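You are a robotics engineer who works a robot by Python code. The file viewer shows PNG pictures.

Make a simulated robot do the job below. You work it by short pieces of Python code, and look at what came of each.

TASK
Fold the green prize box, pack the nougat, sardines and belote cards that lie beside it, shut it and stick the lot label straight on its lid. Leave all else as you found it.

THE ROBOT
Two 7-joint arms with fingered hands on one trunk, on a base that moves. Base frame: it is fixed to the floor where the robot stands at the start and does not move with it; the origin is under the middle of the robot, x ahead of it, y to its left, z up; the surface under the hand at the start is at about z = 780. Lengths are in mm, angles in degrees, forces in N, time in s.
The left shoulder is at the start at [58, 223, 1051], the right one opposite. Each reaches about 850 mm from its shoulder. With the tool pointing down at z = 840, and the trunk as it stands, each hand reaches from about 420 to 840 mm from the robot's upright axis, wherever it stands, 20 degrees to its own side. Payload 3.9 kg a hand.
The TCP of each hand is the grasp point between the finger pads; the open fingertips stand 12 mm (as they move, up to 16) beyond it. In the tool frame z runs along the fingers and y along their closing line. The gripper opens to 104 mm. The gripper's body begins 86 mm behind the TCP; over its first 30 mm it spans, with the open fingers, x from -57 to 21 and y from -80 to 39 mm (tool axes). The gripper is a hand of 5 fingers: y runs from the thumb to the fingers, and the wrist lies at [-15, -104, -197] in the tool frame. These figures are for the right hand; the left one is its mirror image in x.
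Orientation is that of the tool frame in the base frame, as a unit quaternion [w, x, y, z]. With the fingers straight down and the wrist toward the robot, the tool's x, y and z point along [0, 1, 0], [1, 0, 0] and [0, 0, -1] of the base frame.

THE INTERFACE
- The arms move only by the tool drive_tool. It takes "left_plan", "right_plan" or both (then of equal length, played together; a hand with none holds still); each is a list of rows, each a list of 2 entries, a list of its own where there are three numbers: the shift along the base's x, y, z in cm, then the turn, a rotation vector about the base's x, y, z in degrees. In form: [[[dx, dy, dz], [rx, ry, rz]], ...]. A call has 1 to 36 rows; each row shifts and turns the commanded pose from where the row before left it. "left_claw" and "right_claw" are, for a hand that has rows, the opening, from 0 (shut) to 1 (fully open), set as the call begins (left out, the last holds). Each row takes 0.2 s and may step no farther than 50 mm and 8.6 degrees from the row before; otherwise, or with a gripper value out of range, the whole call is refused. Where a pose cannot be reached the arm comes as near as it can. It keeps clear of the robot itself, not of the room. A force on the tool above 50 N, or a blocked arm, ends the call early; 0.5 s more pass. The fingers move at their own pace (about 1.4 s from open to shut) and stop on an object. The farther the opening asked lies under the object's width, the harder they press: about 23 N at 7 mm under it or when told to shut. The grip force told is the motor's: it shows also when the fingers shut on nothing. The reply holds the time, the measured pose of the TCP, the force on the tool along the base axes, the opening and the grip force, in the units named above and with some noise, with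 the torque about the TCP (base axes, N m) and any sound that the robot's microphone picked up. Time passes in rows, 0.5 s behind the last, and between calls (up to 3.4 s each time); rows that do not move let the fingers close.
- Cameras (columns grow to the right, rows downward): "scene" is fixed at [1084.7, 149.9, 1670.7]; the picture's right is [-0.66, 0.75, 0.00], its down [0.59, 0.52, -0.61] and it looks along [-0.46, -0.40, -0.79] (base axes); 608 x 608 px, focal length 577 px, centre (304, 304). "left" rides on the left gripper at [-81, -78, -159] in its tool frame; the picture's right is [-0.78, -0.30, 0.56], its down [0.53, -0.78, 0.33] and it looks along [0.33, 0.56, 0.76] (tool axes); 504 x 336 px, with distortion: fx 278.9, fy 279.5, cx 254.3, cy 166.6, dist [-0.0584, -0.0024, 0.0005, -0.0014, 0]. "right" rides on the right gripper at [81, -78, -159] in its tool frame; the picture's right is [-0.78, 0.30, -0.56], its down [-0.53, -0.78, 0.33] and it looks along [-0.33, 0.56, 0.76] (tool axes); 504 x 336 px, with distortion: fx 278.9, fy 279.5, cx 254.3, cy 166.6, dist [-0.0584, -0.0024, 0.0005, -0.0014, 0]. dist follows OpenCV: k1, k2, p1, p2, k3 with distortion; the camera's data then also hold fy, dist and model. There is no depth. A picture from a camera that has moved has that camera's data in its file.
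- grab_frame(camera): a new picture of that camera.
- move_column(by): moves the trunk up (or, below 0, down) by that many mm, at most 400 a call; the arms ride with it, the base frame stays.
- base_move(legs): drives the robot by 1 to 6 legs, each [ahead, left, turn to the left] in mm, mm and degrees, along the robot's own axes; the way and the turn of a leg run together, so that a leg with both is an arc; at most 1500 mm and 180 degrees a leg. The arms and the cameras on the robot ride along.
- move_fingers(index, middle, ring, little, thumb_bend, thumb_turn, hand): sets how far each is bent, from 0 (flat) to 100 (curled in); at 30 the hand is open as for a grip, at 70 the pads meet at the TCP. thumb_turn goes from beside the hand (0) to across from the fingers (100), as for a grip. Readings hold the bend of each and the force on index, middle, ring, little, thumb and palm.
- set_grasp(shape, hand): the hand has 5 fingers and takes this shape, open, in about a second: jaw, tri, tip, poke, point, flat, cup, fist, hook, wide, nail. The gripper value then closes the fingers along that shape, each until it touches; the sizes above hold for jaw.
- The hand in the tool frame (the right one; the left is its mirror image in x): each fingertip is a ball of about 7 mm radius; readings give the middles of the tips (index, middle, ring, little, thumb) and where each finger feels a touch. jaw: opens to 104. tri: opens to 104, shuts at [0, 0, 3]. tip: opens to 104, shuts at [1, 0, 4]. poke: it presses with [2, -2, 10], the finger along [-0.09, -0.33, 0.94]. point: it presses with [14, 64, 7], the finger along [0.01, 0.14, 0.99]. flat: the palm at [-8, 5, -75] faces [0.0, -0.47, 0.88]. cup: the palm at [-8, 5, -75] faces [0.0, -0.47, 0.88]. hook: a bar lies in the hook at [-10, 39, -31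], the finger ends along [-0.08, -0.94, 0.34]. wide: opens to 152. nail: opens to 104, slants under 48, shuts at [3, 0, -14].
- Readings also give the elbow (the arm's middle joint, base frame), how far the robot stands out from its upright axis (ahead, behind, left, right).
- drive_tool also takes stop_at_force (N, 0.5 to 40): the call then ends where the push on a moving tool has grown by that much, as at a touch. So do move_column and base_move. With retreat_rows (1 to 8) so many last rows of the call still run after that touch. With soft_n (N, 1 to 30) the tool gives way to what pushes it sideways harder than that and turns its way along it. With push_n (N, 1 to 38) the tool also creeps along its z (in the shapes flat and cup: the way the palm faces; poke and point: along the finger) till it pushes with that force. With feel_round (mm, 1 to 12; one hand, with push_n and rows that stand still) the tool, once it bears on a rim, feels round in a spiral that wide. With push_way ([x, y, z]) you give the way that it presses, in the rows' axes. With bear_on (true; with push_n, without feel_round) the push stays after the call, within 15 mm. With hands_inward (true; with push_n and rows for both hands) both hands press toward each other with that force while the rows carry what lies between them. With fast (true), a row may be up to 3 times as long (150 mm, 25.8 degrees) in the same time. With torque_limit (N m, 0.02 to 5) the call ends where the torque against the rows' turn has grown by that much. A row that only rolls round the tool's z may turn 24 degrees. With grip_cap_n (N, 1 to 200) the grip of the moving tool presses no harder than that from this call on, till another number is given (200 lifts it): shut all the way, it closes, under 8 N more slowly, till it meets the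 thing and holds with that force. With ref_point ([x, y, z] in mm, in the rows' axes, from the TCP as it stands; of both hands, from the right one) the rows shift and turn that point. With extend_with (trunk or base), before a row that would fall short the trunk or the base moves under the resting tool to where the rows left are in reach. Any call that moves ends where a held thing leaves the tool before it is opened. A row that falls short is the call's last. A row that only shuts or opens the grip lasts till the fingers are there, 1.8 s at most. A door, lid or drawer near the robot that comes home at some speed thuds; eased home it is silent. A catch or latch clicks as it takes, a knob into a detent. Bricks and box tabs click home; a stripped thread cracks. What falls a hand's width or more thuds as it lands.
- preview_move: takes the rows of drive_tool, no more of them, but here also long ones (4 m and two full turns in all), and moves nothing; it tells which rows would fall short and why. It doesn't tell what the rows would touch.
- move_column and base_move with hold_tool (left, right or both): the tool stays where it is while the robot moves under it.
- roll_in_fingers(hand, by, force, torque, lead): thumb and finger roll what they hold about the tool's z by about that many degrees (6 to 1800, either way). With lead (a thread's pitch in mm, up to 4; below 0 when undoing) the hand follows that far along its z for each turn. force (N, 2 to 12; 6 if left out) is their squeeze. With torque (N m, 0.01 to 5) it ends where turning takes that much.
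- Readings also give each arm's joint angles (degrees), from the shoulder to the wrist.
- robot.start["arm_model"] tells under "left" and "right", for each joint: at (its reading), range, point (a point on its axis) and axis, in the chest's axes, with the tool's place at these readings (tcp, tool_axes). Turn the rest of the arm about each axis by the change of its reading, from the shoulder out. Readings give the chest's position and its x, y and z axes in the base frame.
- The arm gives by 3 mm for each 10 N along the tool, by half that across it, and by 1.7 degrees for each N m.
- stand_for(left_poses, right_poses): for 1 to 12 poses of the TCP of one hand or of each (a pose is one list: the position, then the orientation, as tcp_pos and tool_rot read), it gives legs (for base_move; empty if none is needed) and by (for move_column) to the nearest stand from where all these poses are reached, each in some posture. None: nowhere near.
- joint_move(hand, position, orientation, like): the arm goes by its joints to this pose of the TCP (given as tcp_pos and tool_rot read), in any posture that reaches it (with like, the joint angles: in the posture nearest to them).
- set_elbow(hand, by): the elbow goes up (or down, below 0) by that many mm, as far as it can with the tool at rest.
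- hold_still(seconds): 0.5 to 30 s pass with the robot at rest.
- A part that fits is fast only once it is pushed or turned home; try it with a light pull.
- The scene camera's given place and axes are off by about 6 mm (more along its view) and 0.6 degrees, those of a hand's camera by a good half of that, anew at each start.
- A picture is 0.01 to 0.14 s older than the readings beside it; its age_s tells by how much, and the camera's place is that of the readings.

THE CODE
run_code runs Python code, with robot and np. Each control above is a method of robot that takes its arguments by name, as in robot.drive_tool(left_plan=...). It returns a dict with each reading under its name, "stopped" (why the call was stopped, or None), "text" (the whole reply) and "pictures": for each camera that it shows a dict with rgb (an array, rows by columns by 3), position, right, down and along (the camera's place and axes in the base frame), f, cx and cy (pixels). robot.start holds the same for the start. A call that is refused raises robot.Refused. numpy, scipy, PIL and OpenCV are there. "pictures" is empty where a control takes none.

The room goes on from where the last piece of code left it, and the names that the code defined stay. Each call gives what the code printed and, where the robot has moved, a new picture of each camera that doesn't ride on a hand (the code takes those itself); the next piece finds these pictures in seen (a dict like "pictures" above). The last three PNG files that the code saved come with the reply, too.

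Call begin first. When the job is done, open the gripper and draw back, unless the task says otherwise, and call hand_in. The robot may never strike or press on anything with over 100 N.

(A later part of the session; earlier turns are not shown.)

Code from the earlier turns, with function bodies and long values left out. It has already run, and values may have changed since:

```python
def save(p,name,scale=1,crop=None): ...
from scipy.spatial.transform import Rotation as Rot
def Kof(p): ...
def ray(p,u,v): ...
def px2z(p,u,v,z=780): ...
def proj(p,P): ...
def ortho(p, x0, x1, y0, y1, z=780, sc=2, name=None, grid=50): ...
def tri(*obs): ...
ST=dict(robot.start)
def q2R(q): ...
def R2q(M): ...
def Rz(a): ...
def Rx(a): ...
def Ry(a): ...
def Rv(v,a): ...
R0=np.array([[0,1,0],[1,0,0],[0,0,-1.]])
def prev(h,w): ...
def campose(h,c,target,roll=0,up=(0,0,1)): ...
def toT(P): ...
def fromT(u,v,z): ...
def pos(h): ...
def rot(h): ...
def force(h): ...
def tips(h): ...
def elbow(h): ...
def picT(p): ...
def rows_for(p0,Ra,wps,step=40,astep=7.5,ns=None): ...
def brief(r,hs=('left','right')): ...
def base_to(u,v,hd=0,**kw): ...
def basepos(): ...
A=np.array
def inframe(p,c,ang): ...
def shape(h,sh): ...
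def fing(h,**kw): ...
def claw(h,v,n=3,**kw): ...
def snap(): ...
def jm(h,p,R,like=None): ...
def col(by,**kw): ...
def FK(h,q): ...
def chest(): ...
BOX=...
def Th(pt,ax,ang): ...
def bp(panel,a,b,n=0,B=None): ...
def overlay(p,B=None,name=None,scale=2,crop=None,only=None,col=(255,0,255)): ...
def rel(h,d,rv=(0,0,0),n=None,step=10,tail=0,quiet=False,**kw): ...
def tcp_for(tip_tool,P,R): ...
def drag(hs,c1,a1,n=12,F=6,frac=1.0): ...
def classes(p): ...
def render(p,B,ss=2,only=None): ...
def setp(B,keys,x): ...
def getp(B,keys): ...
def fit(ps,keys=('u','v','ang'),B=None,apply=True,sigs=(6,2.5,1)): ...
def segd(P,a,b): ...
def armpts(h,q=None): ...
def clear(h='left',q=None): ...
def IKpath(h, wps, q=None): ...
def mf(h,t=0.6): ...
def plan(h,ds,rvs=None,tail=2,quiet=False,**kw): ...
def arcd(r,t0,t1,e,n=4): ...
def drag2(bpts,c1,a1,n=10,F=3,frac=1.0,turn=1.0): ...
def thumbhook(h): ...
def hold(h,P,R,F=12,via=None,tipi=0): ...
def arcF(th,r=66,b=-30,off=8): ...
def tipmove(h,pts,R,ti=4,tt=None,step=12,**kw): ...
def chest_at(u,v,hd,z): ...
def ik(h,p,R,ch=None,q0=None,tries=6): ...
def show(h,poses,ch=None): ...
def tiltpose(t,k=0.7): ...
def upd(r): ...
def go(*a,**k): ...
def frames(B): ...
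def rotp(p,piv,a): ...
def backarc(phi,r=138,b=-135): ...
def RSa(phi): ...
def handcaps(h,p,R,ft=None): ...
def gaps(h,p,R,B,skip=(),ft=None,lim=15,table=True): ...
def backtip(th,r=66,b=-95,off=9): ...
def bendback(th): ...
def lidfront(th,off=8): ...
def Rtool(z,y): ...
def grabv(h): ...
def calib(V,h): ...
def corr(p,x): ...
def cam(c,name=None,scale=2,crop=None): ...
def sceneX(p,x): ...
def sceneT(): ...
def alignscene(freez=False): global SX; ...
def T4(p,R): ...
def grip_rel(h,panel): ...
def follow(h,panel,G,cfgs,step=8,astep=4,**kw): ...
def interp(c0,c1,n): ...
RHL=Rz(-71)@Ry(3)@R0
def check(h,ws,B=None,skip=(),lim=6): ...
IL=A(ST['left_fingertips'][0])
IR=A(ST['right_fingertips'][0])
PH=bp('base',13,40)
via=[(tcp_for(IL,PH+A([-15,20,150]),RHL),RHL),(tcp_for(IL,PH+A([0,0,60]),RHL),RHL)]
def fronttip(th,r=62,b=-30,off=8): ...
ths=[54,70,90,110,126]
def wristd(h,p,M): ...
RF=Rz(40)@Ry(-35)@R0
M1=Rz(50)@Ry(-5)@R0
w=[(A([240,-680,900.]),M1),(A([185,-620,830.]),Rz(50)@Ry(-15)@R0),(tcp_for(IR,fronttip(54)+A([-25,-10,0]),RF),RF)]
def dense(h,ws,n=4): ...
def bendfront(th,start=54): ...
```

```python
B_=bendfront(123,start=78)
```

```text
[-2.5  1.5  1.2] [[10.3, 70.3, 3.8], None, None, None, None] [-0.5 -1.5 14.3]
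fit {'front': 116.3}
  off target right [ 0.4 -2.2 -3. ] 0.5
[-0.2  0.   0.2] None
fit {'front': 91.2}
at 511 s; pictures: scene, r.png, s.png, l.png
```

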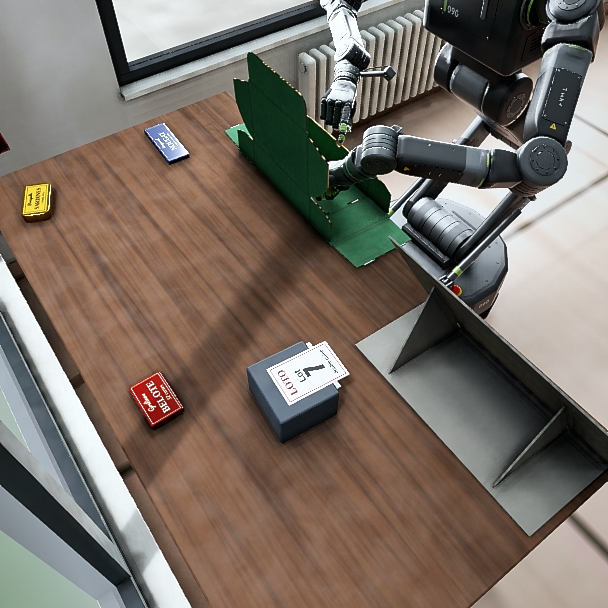

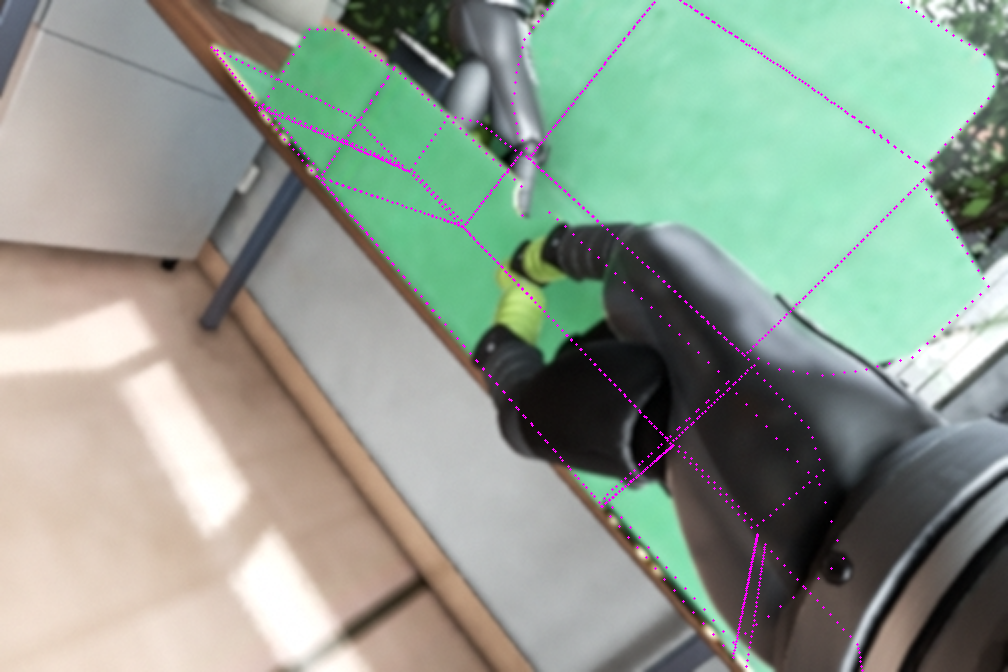

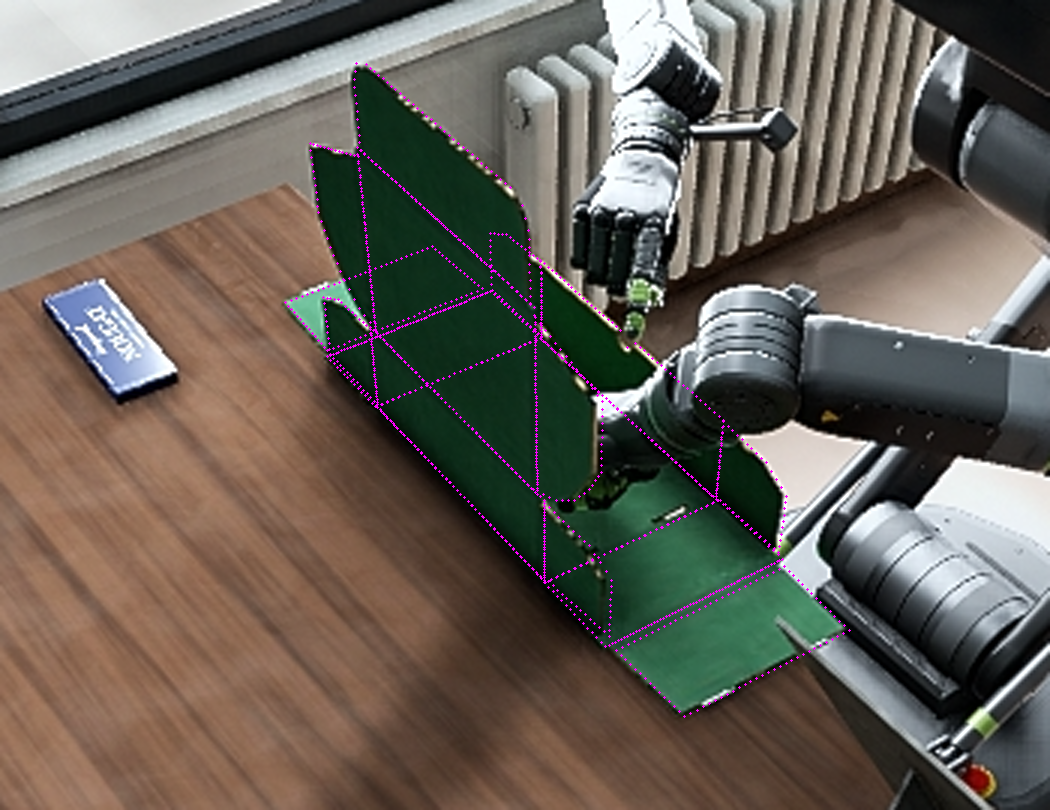

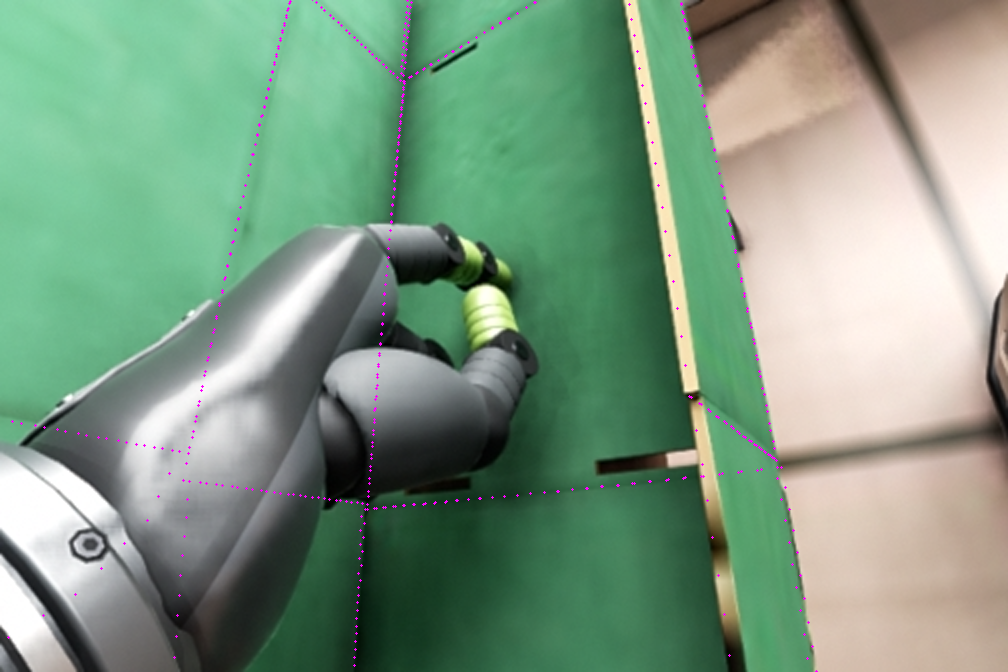

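```python
BOX.update(front=91,eBL=2,fL=2,fR=-1)
def eartip(name,th,r=63,zz=32,off=8.5):
    sg=1 if name[2]=='L' else -1; a=(79+zz) if name[1]=='B' else -(79+zz)
    return bp(name,a,sg*(118+r),-off,dict(BOX,**{name:th}))
def earR(name,th):
    sg=-1 if name[2]=='L' else 1
    if name[1]=='B': yaw=np.interp(th,[0,60,120],[100,85,62]); pit=-35
    else: yaw=np.interp(th,[0,60,120],[25,55,85]); pit=-30
    return Rz(BOX['ang']+sg*yaw)@Ry(pit)@R0
for name in ('eBR','eFR'):
    for th in (0,30,60,90,120):
        M=earR(name,th); p=tcp_for(IR,eartip(name,th),M)
        print(name,th,np.round(p),wristd('right',p,M),gaps('right',p,M,dict(BOX,**{'eBR':85,name:th}),lim=12))
```

```text
eBR 0 [ 502. -690.  775.] 711 [('eBR', 'f0b', 1)]
eBR 30 [ 463. -688.  776.] 654 [('eBR', 'f0b', 1)]
eBR 60 [ 431. -668.  776.] 598 [('eBR', 'f0b', 1)]
eBR 90 [ 408. -638.  776.] 534 [('eBR', 'f0b', 1)]
eBR 120 [ 403. -604.  776.] 486 [('eBR', 'f0b', 1)]
eFR 0 [ 261. -670.  780.] 301 [('eFR', 'f0b', 1)]
eFR 30 [ 305. -678.  780.] 364 [('eFR', 'f0b', 1)]
eFR 60 [ 344. -666.  779.] 428 [('eFR', 'f0b', 1)]
eFR 90 [ 372. -640.  779.] 485 [('eFR', 'f0b', 1), ('eBR', 'f0b', 12)]
eFR 120 [ 384. -607.  779.] 530 [('eFR', 'f0b', 1), ('eBR', 'f1a', 8)]
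at 511 s; pictures: none, as the robot has not moved
```

```python
def earR(name,th):
    sg=-1 if name[2]=='L' else 1
    if name[1]=='B': yaw=np.interp(th,[0,60,120],[76,76,64]); pit=np.interp(th,[0,60,120],[-18,-30,-35])
    else: yaw=np.interp(th,[0,60,120],[25,55,85]); pit=-30
    return Rz(BOX['ang']+sg*yaw)@Ry(pit)@R0
def earw(name,ths,h='right',**k):
    tt=IR if h=='right' else IL
    return [(tcp_for(tt,eartip(name,t,**k),earR(name,t)),earR(name,t)) for t in ths]
M=earR('eBR',0); e0=eartip('eBR',0,r=66)
app=[(pos('right')+A([-25,-30,10]),rot('right')),(A([250,-720,870.]),Rz(55)@Ry(-20)@R0),(tcp_for(IR,e0+A([-40,-50,25]),M),M),(tcp_for(IR,e0+A([10,-35,0]),M),M),(tcp_for(IR,e0+A([10,0,0]),M),M)]
ok=check('right',dense('right',app,3))
for th in (0,20,40,60,90,120): print(th,gaps('right',*earw('eBR',[th],r=66)[0],dict(BOX,eBR=th),lim=8))
if ok:
    go(right=app,step=25,tail=1); print(ST['right_joint angles']); overlay(cam('right'),name='r.png')
```

```text
right every row is in reach
0 [('eBR', 'f0b', -1)]
20 [('eBR', 'f0b', 0)]
40 [('eBR', 'f0b', 0)]
60 [('eBR', 'f0b', 0)]
90 [('eBR', 'f0b', 0)]
120 [('eBR', 'f0b', 0)]
right p [ 487.1 -704.8  791.1] F [-0.8  0.1  0.7] op 0.0 ff [0.1, 0.1, 0.1, 0.0, 0.0, 0.0] elb [ 165. -869. 1030.]
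[73.0, 37.7, -80.3, 43.0, 138.9, -64.9, -90.7]
at 517 s; pictures: scene, r.png
```

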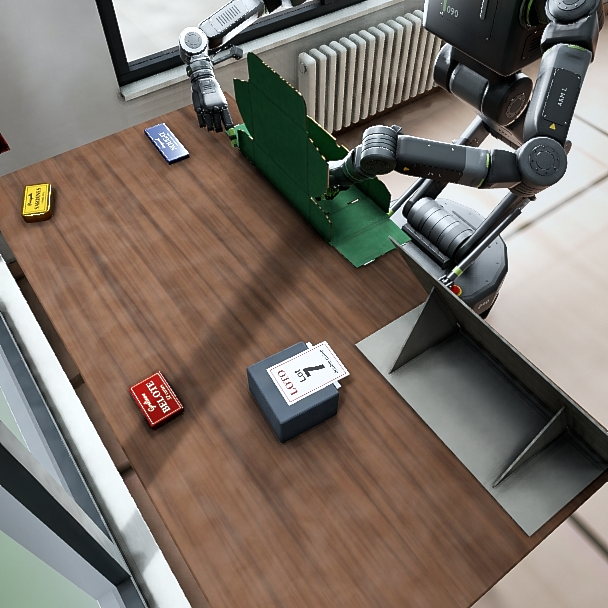

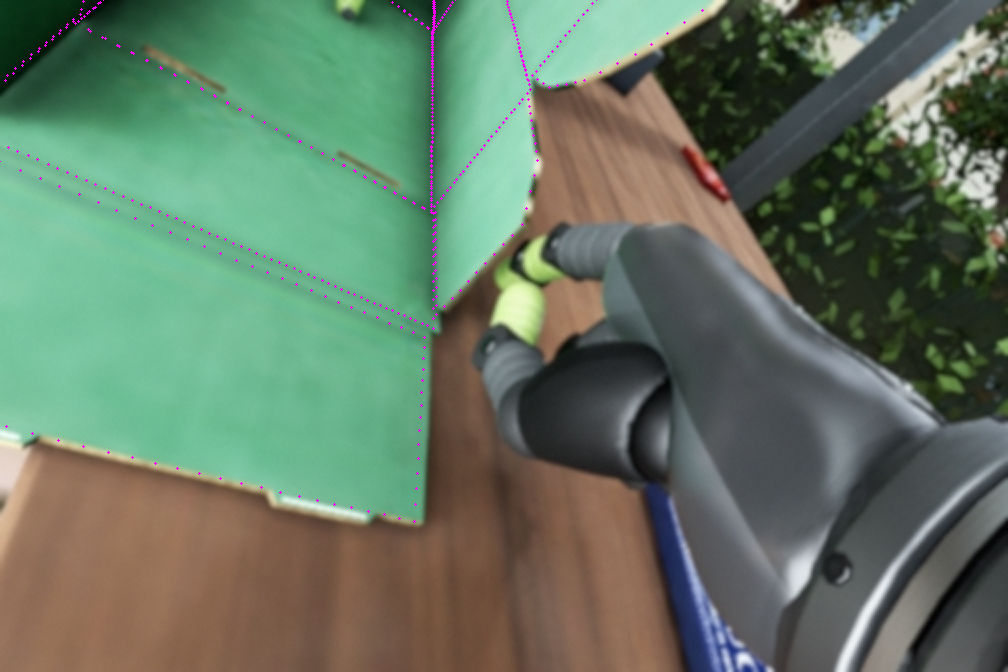

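```python
def foldear(h,name,th1,th0=0,back=55):
    ths=list(np.arange(th0,th1,12))+[th1]
    w=[earw(name,[t],h,r=float(np.interp(t,[0,40],[64,60])))[0] for t in ths]
    n=len(w)//2
    for part in (w[:n],w[n:]):
        go(**{h:part},step=8,astep=5,quiet=True,tail=1); print(mf(h),ST.get(h+'_touch'))
    B1=dict(BOX,**{name:th1}); overlay(cam(h),B1,name='a.png')
    go(**{h:earw(name,np.linspace(th1,back,6)[1:],h,r=60)},step=10,astep=5,quiet=True,tail=2); print(mf(h),ST.get(h+'_touch'))
    o='left' if h=='right' else 'right'
    ps=[cam(h),cam(o)]
    return ps
ps=foldear('right','eBR',115)
B1=dict(BOX,eBR=80); overlay(ps[0],B1,name='r.png'); overlay(ps[1],B1,name='l.png'); None
```

```text
[ 1.6 -0.6  0.5] [[18.4, 67.5, 5.9], None, None, None, None]
[-0.1 -0.7 -0. ] [[11.1, 70.3, 5.7], None, None, None, None]
[ 0.1 -0.3 -0.2] None
at 528 s; pictures: scene, a.png, r.png, l.png
```

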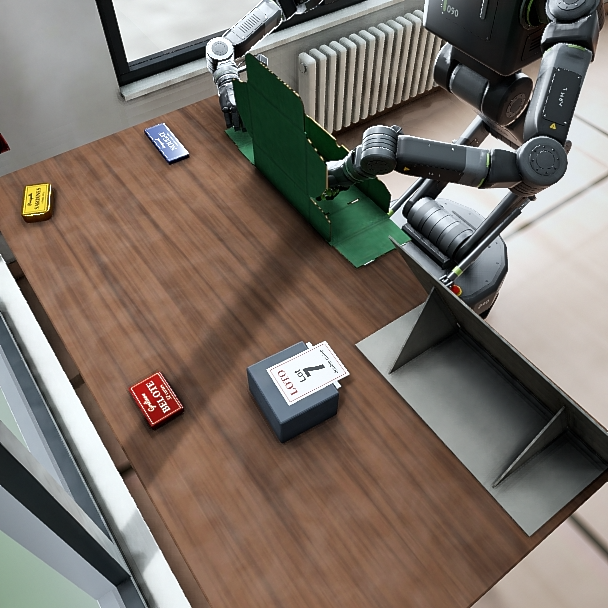

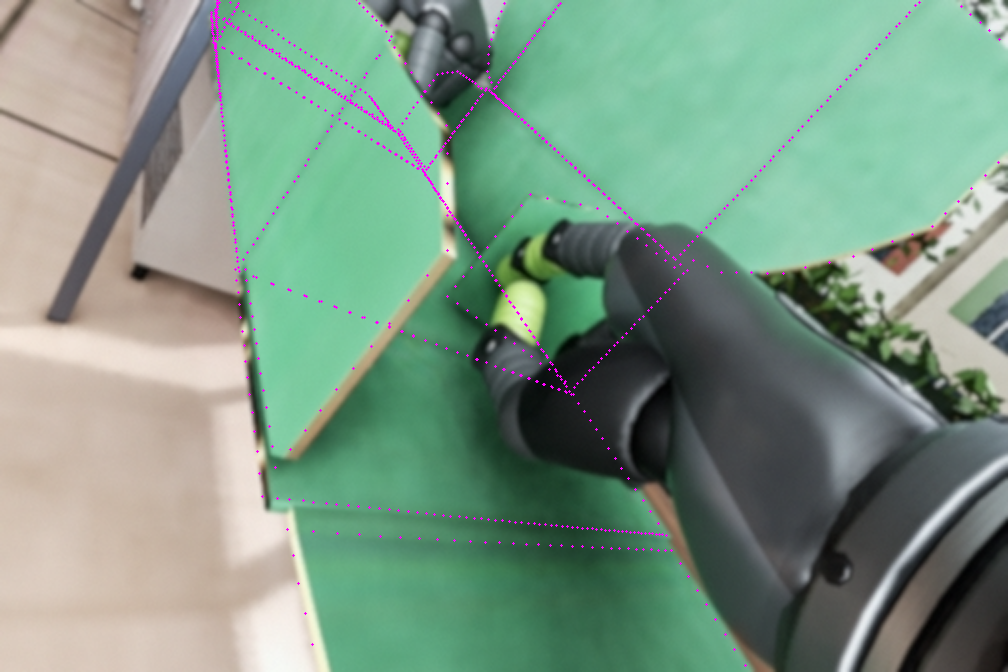

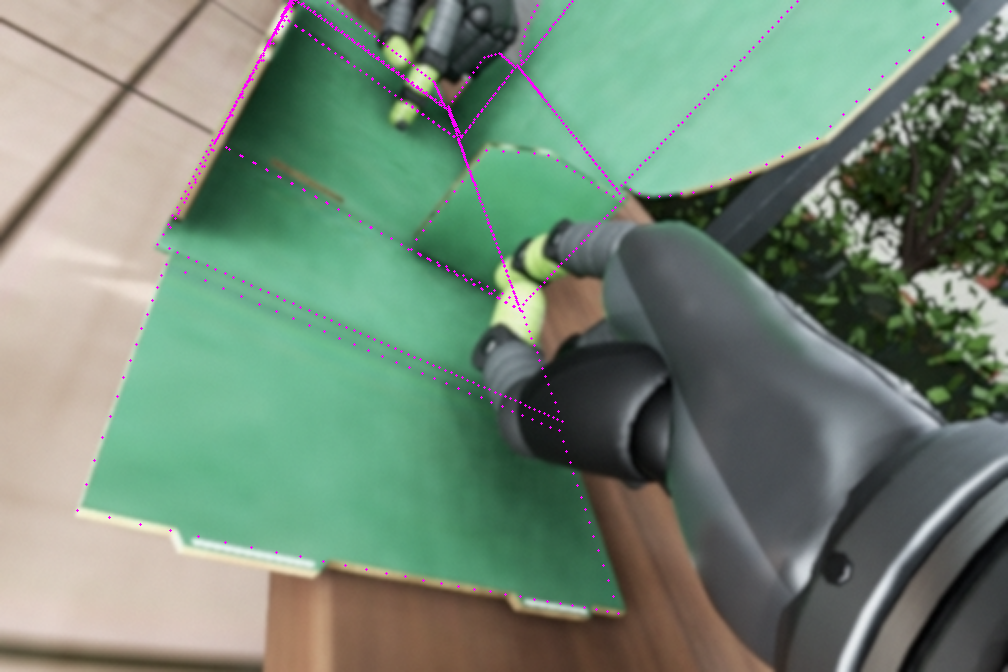

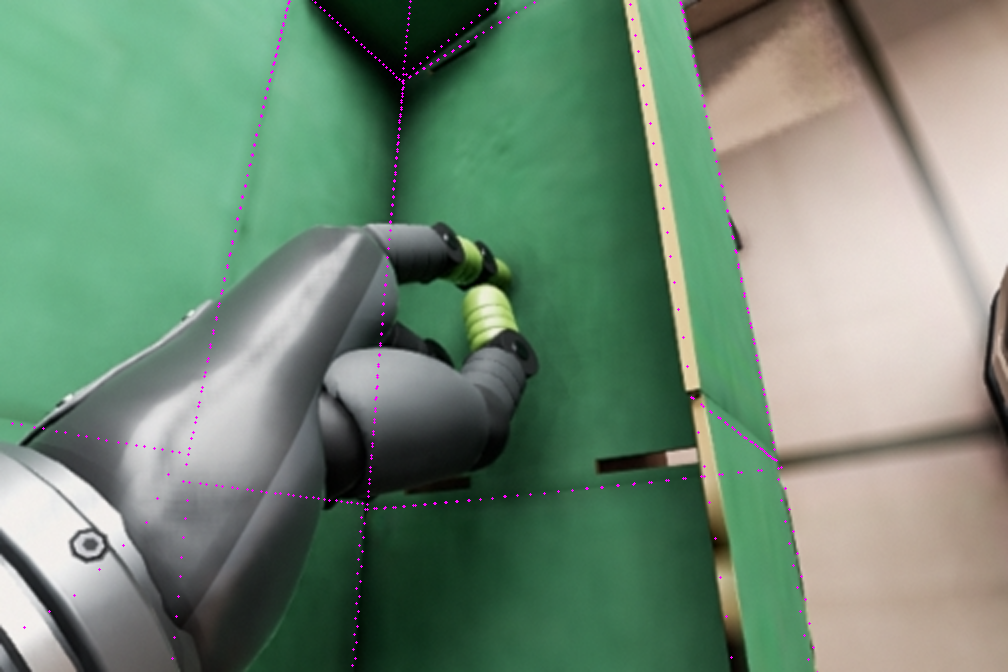

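```python
ps=foldear('right','eBR',116,th0=72)
overlay(ps[0],dict(BOX,eBR=87),name='b.png'); BOX['eBR']=87
M=earR('eFR',0); e0=eartip('eFR',0)
app=[(tcp_for(IR,bp('base',0,-235,50),earR('eBR',55)),earR('eBR',55)),(tcp_for(IR,bp('base',-100,-235,50),Rz(50)@Ry(-30)@R0),Rz(50)@Ry(-30)@R0),(tcp_for(IR,e0+A([-15,-15,5]),M),M),(tcp_for(IR,e0+A([-10,0,0]),M),M)]
if check('right',dense('right',app,3)):
    go(right=app,step=20,tail=1); print(ST['right_joint angles'])
    ps=foldear('right','eFR',115); overlay(ps[0],dict(BOX,eFR=80),name='r.png')
```

```text
[ 0.2 -0.  -0. ] None
[-0.4 -0.6  0.2] [[10.9, 69.8, 6.0], None, None, None, None]
[-0.1 -0.1 -0. ] None
right every row is in reach
right p [ 250.8 -670.   779.9] F [1.2 0.8 0.4] op 0.0 ff [0.1, 0.0, 0.0, 0.1, 0.0, 0.1] elb [-107. -978.  986.]
[-11.1, 66.7, -29.8, 132.0, 153.1, 27.8, -102.9]
[-0.6 -0.9  0.4] [[11.4, 67.7, 5.1], None, None, None, None]
[ 0.1 -0.8  0. ] [[19.6, 66.1, 6.0], None, None, None, None]
[-0.   0.1 -0.2] None
at 550 s; pictures: scene, b.png, a.png, r.png
```

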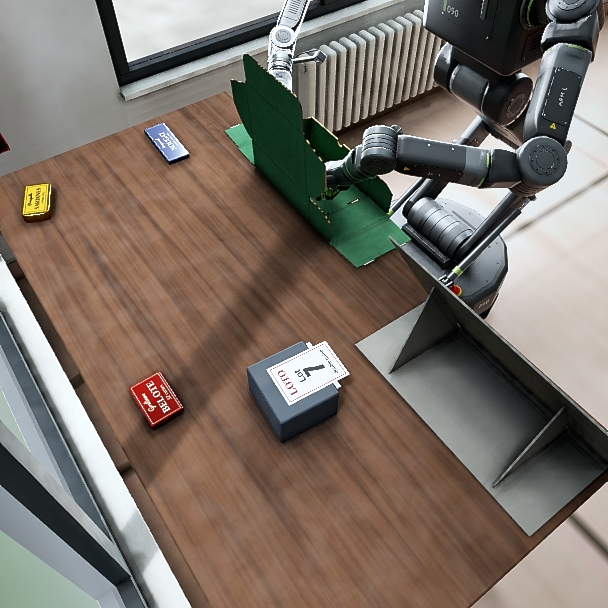

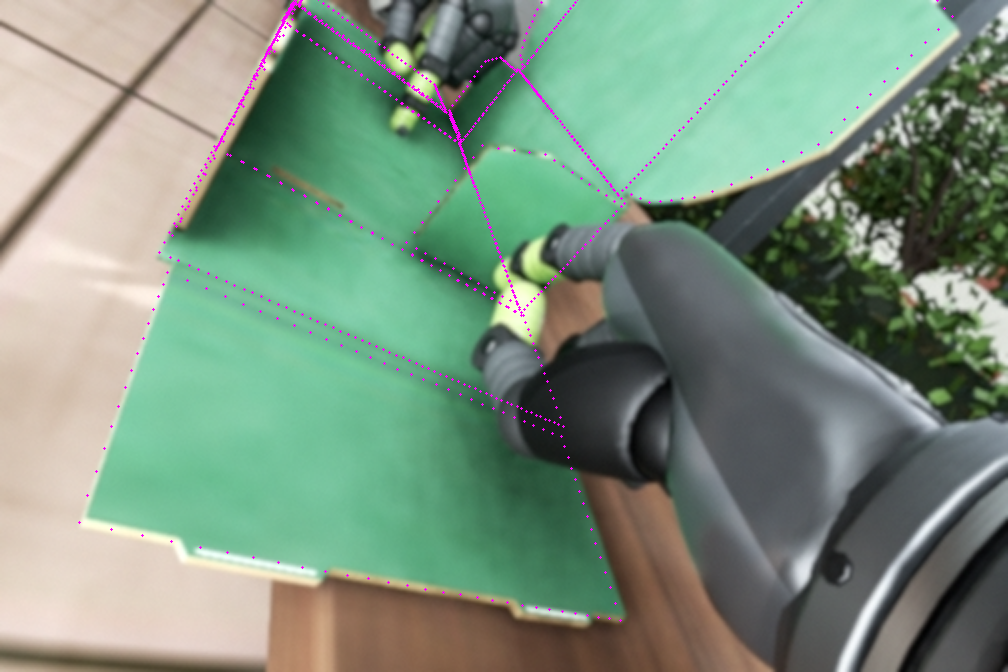

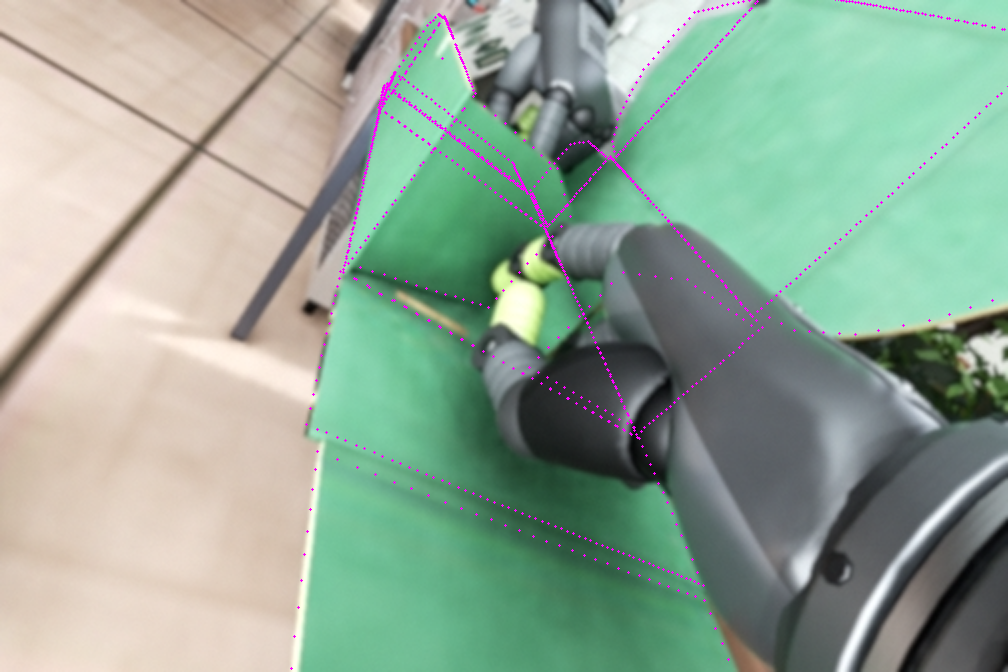

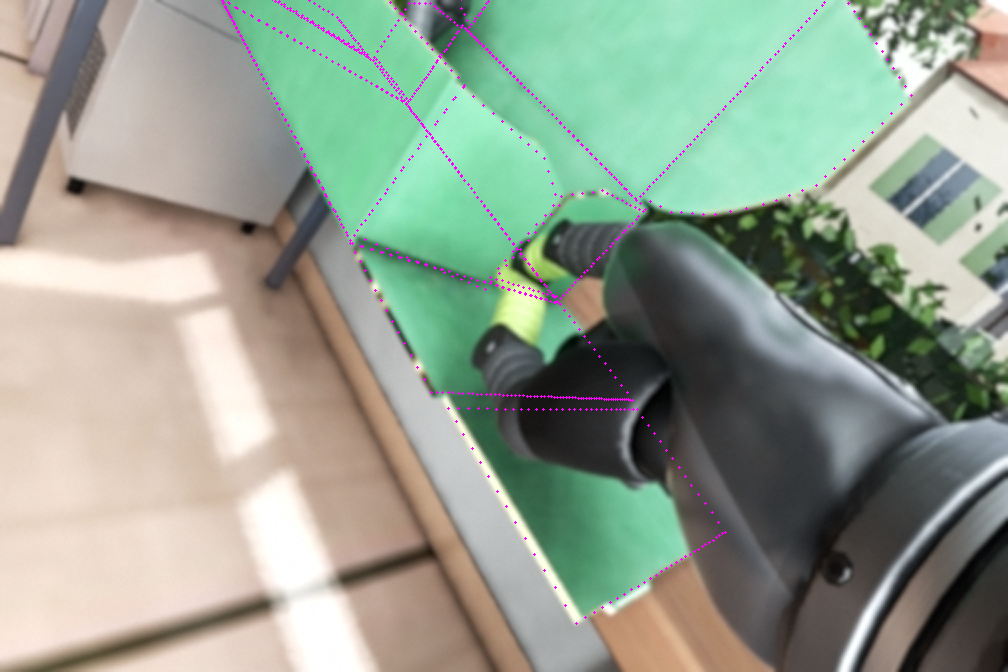

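```python
ps=foldear('right','eFR',114,th0=72)
M=Rz(45)@Ry(5)@R0
w=[(pos('right')+A([0,-30,40]),rot('right')),(A([400,-650,880.]),Rz(30)@Ry(5)@R0)]
if check('right',dense('right',w),dict(BOX,eFR=87)):
    go(right=w,step=20,quiet=True,tail=2); print(ST['right_joint angles'])
    rp=cam('right'); overlay(rp,dict(BOX,eFR=90,eBR=90),name='r.png',scale=3); save(rp,'a.png',3)
```

```text
[ 0.  -0.1 -0. ] None
[ 0.3 -0.1  0. ] [[18.6, 69.4, 5.9], None, None, None, None]
[-0.1  0.   0. ] None
right every row is in reach
[89.1, 52.2, -90.0, 103.6, 72.5, -57.0, 25.7]
at 561 s; pictures: scene, r.png, a.png
```

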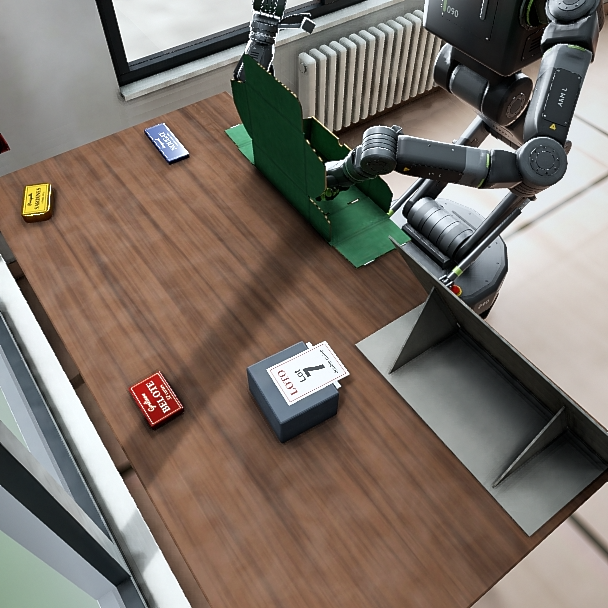

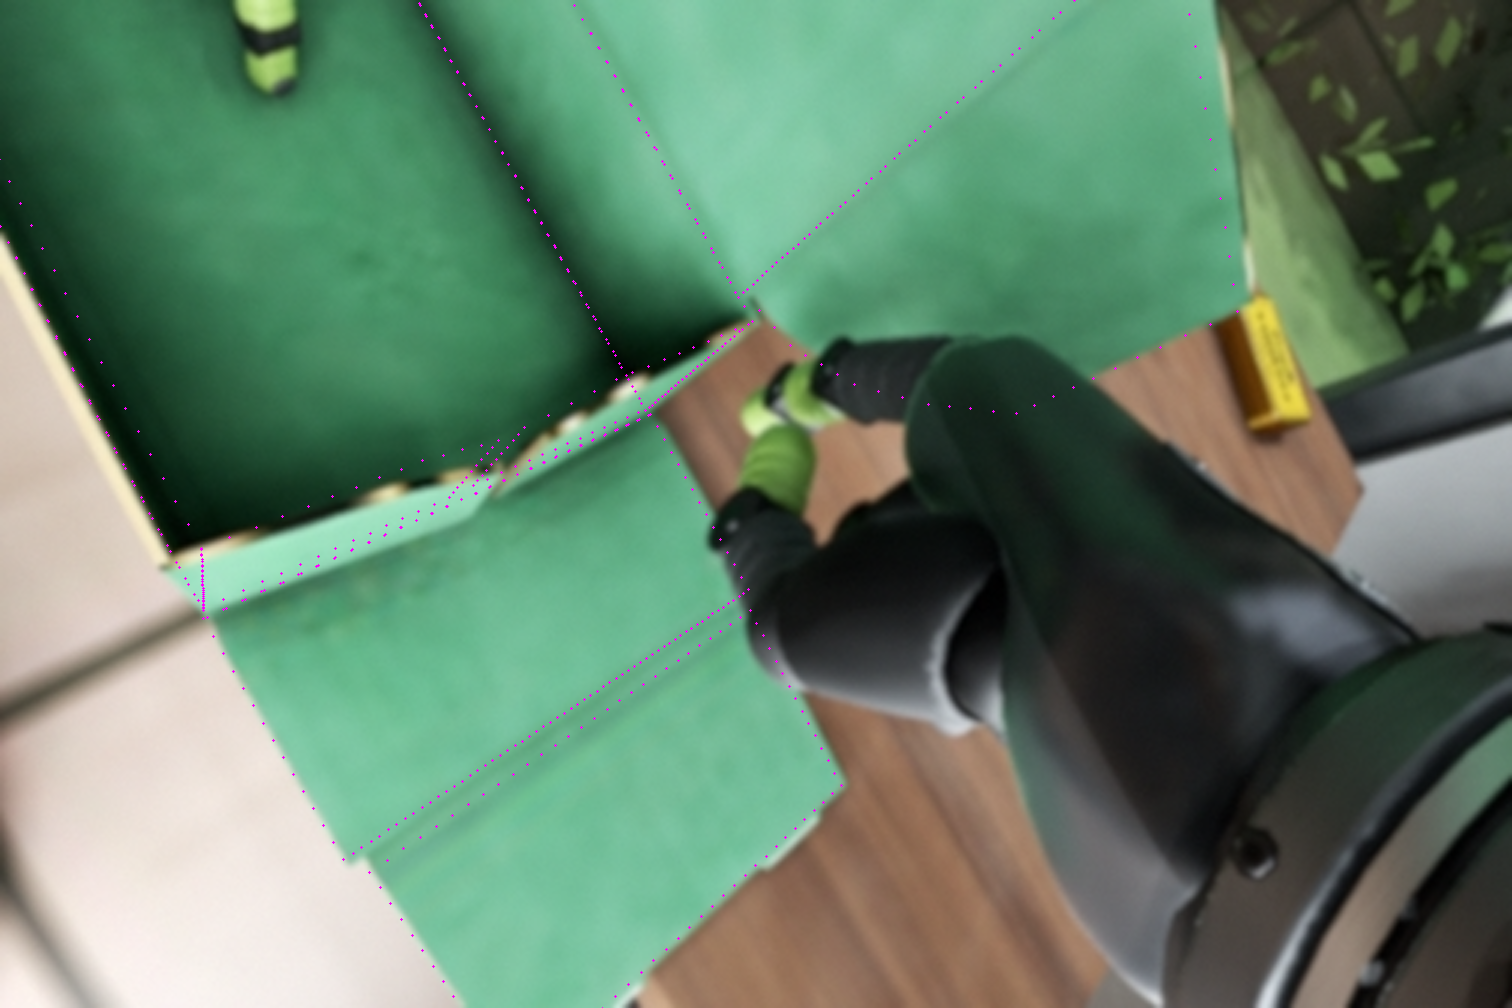

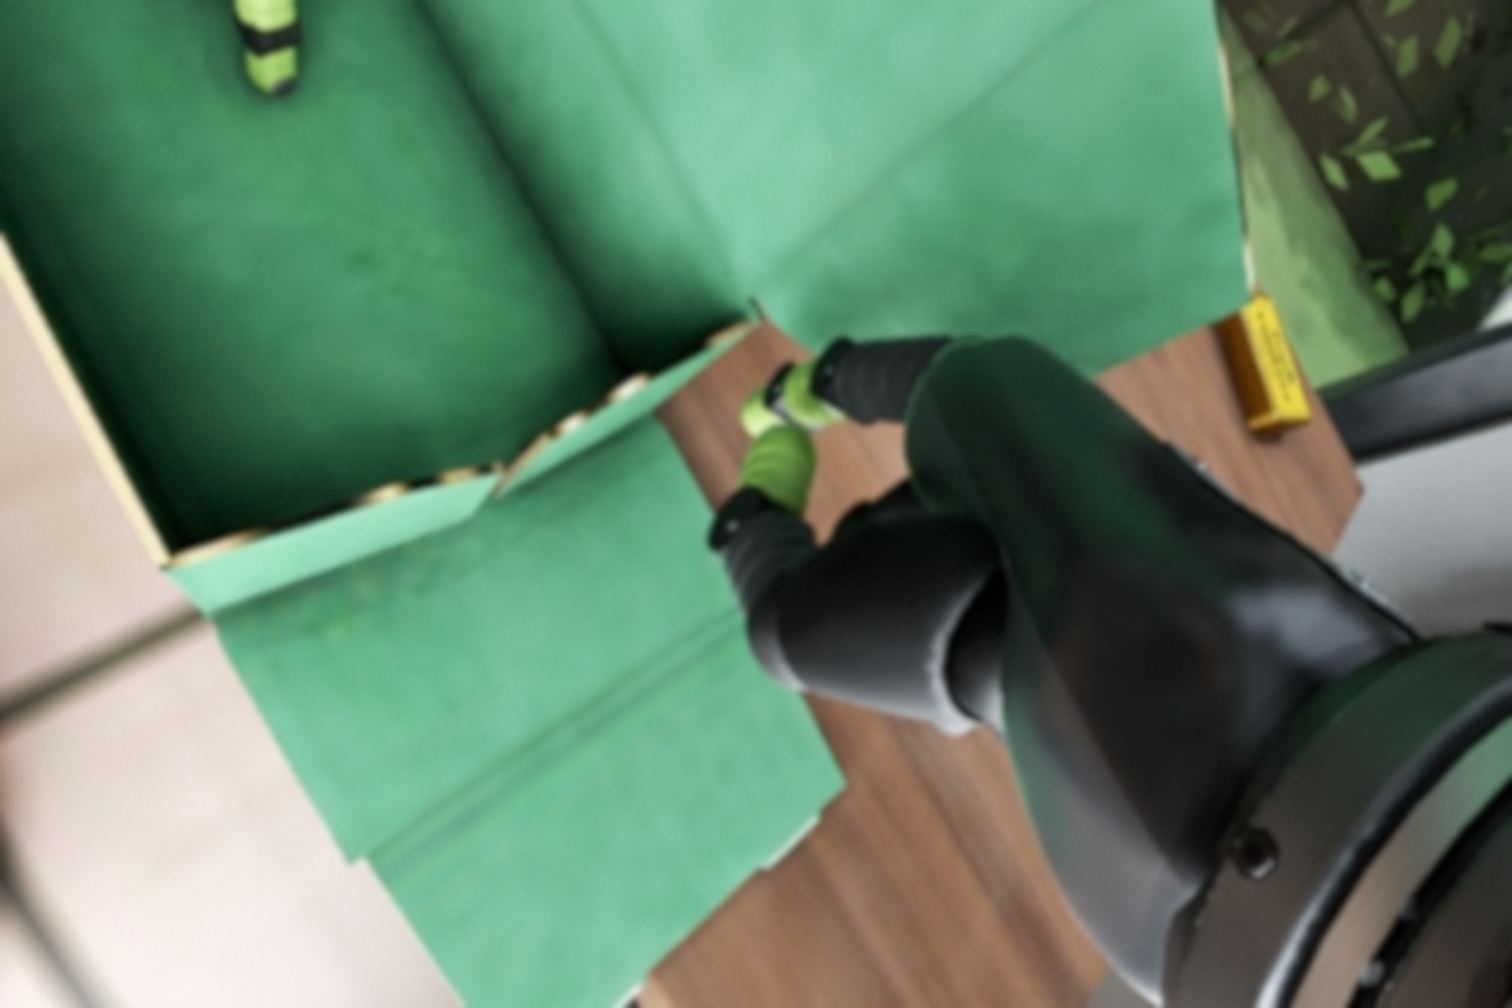

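```python
BOX.update(eFR=84,eBR=84,front=87,back=88.5)
def sidetip(n,th,r=135,a=-58,off=9):
    sg=1 if n=='L' else -1
    return bp('s'+n,a,sg*(120+r),-off,dict(BOX,**{'s'+n:th}))
def sideR(n,th):
    sg=-1 if n=='L' else 1
    return Rz(BOX['ang']+sg*np.interp(th,[0,90],[10,45]))@Ry(np.interp(th,[0,90],[-48,-35]))@R0
M=sideR('R',0); s0=sidetip('R',0,off=19)
app=[(A([300,-730,880.]),Rz(30)@Ry(-10)@R0),(tcp_for(IR,s0+A([-45,0,50]),M),M),(tcp_for(IR,s0+A([-40,0,0]),M),M),(tcp_for(IR,s0,M),M)]
ths=[0,10,20,30,45,60,75,88]
arc=[(tcp_for(IR,sidetip('R',t),sideR('R',t)),sideR('R',t)) for t in ths]
print([wristd('right',*x) for x in app+arc])
d=dense('right',app,3)
ok=check('right',d+arc,[BOX]*len(d)+[dict(BOX,sR=t) for t in ths])
if ok:
    go(right=app,step=20,tail=1); print(ST['right_joint angles'],ST.get('right_touch')); overlay(cam('right'),name='r.png')
```

```text
[313, 345, 392, 406, 398, 379, 361, 346, 328, 316, 311, 313]
  wp 11 [('r2R', 'f0b', 3)]
  wp 12 [('r2R', 'f0b', -6)]
  wp 13 [('r2R', 'f0b', -5)]
  wp 14 [('r2R', 'f0b', -4)]
  wp 15 [('r2R', 'f0b', -3)]
  wp 16 [('r2R', 'f0b', 1)]
  wp 17 [('r2R', 'f0b', 1)]
  wp 18 [('r2R', 'f0b', 1)]
  wp 19 [('r2R', 'f0b', 1)]
right every row is in reach
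right p [ 293.1 -730.7  714. ] F [-0.2 -0.4  0. ] op 0.0 ff [0.1, 0.0, 0.1, 0.0, 0.0, 0.0] elb [   5. -966.  991.]
[40.6, 63.9, -103.7, 107.6, -72.2, -67.4, 136.1] None
at 565 s; pictures: scene, r.png
```

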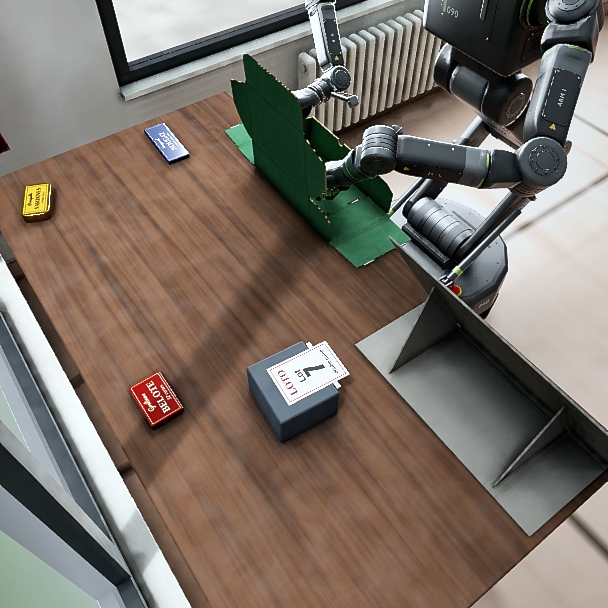

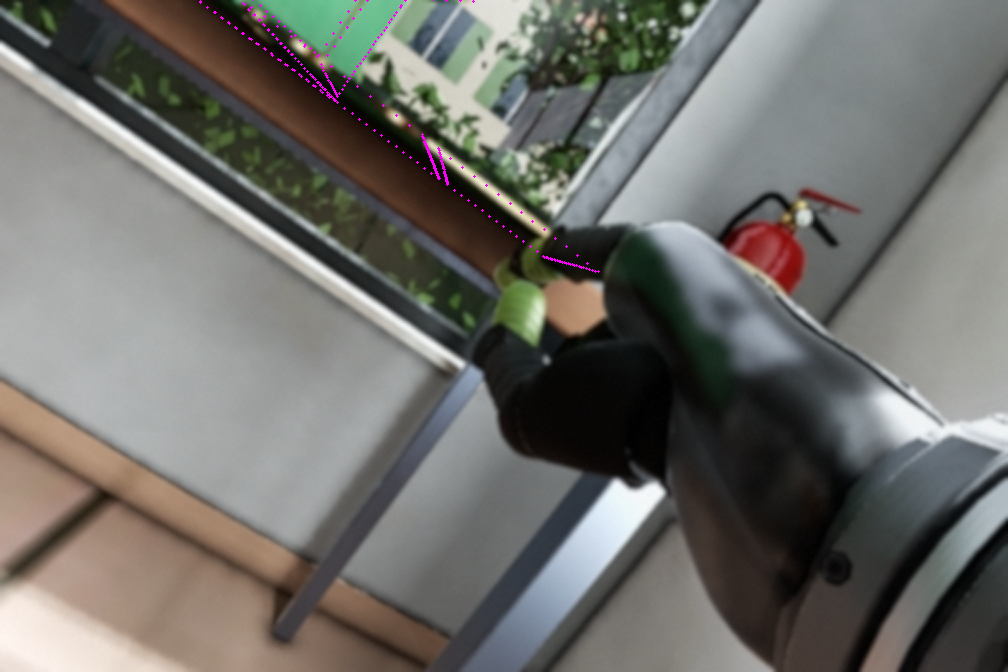

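```python
def raiseside(h,n,groups):
    tt=IR if h=='right' else IL
    for g in groups:
        go(**{h:[(tcp_for(tt,sidetip(n,t),sideR(n,t)),sideR(n,t)) for t in g]},step=9,astep=4,quiet=True,tail=1); print(g[-1],mf(h),ST.get(h+'_touch'),force('left' if h=='right' else 'right'))
raiseside('right','R',[[0,8,16,25],[35,45,55],[65,75,85]])
B1=dict(BOX,sR=85)
overlay(cam('right'),B1,name='r.png'); overlay(cam('left'),B1,name='l.png'); overlay(sceneT(),B1,name='s.png',scale=3,crop=(130,30,480,300)); None
```

```text
25 [-0.4 -0.2 -0.9] [[17.3, 66.3, -22.1], None, None, None, None] [ 0.3  0.1 14.3]
55 [ 0.3 -1.  -0.1] [[18.7, 68.6, -3.1], None, None, None, None] [ 0.5  0.6 14.9]
85 [-0.3 -0.7  0.1] [[19.1, 69.2, 4.7], None, None, None, None] [-0.3 -0.4 14.4]
at 575 s; pictures: scene, r.png, l.png, s.png
```

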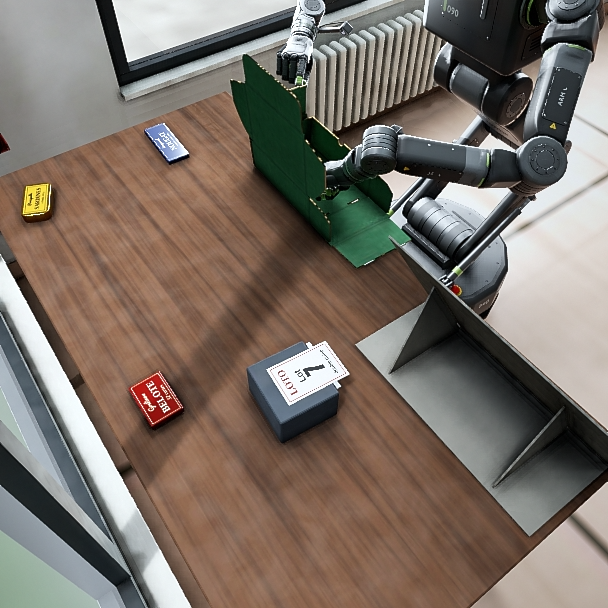

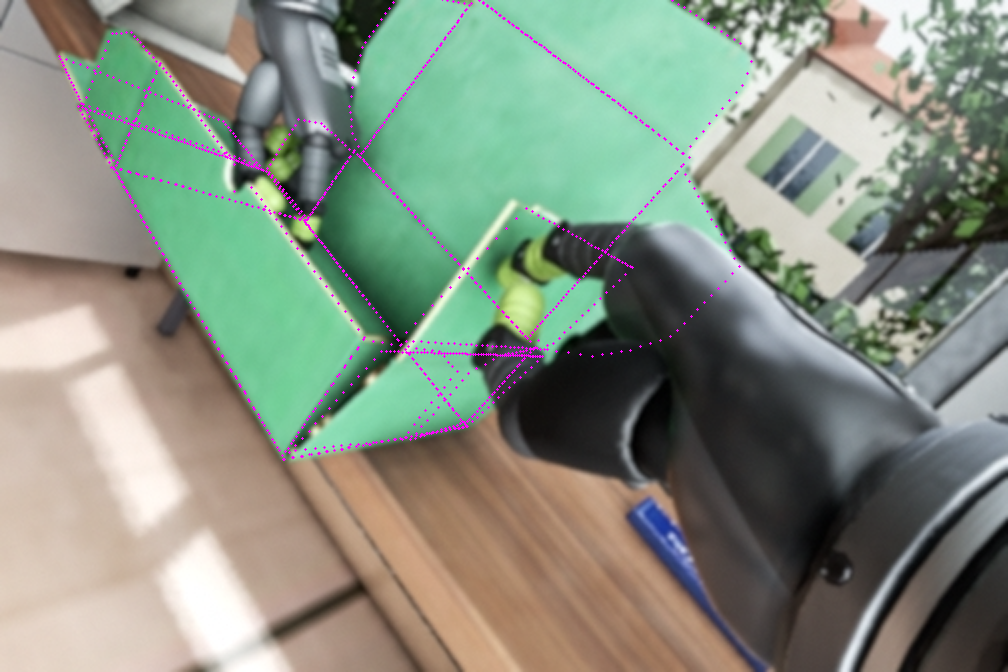

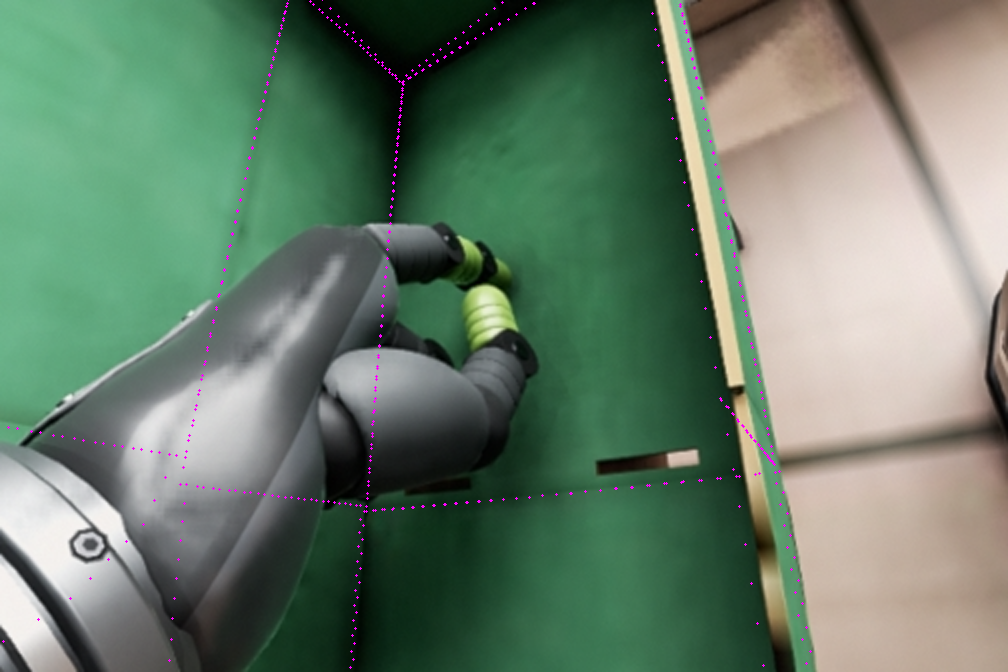

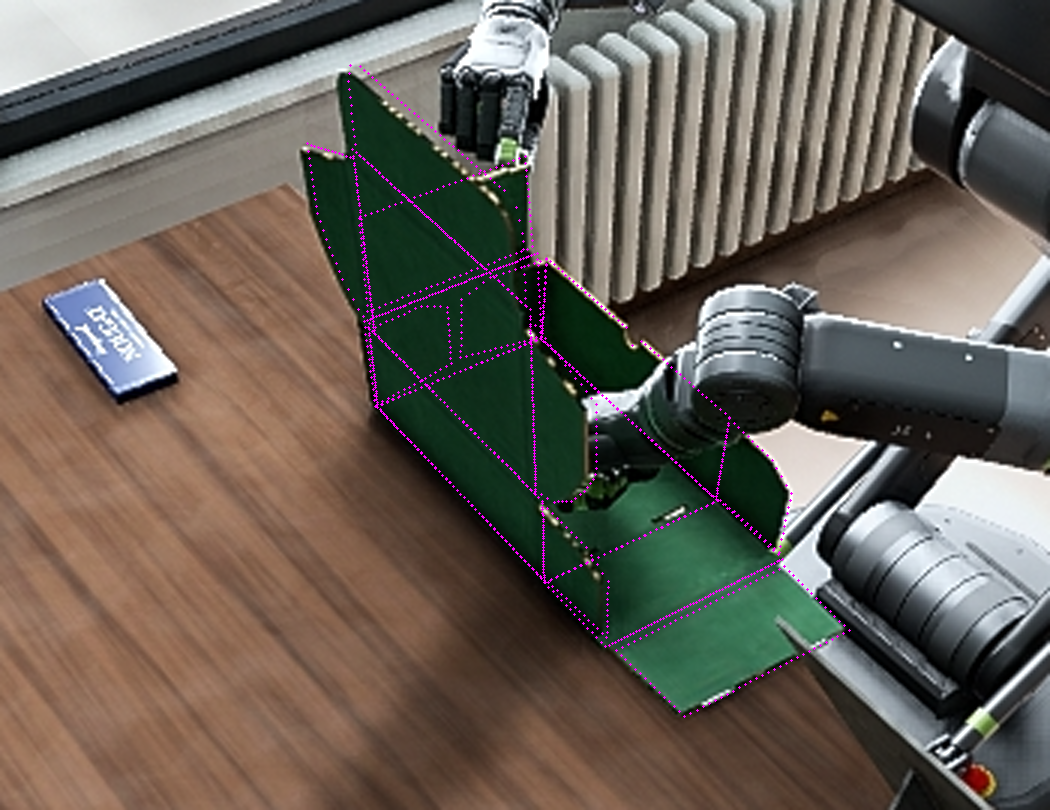

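```python
BOX.update(front=85,back=86.5,eFR=90,eBR=90)
def rollcfg(n,ph,s=90): return {'s'+n:s,'r1'+n:ph/2,'r2'+n:ph/2}
def rolltip(n,ph,r=52,a=-50,off=9):
    sg=1 if n=='L' else -1
    return bp('r2'+n,a,sg*(204+r),-off,dict(BOX,**rollcfg(n,ph)))
def rollR(n,ph):
    sg=-1 if n=='L' else 1
    return Rz(BOX['ang']+sg*np.interp(ph,[0,90],[45,75]))@Ry(np.interp(ph,[0,110],[-35,-8]))@R0
def rollw(h,n,phs):
    tt=IR if h=='right' else IL
    return [(tcp_for(tt,rolltip(n,p,a=float(np.interp(p,[0,90],[-56,-35]))),rollR(n,p)),rollR(n,p)) for p in phs]
phs=[0,20,40,60,80,100,115]
if check('right',rollw('right','R',phs),[dict(BOX,**rollcfg('R',p)) for p in phs]):
    for g in ([0,12,24,36],[48,60,72],[84,96,108]):
        go(right=rollw('right','R',g),step=7,astep=4,quiet=True,tail=1); print(g[-1],mf('right'),ST.get('right_touch'),force('left'))
    B1=dict(BOX,**rollcfg('R',108))
    overlay(cam('right'),B1,name='r.png'); overlay(cam('left'),B1,name='l.png'); overlay(sceneT(),B1,name='s.png',scale=3,crop=(130,30,480,300))
```

```text
wp 0 [('r2R', 'f0b', 2)]
  wp 1 [('r2R', 'f0b', 1)]
  wp 2 [('r2R', 'f0b', 1)]
  wp 3 [('r2R', 'f0b', 0)]
  wp 4 [('r2R', 'f0b', -1)]
  wp 5 [('r2R', 'f0b', -1)]
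  wp 6 [('r2R', 'f0b', -1)]
right every row is in reach
36 [ 0.  -1.6  0.9] [[17.5, 69.1, 4.7], None, None, None, None] [-0.1  0.6 15.4]
72 [-1.1 -0.8  1.5] [[16.2, 64.4, 6.5], None, None, None, None] [-0.6 -0.  15.4]
108 [0.3 0.3 1.8] [[12.6, 58.4, 6.3], None, None, None, None] [-0.8  0.9 16.3]
at 582 s; pictures: scene, r.png, l.png, s.png
```

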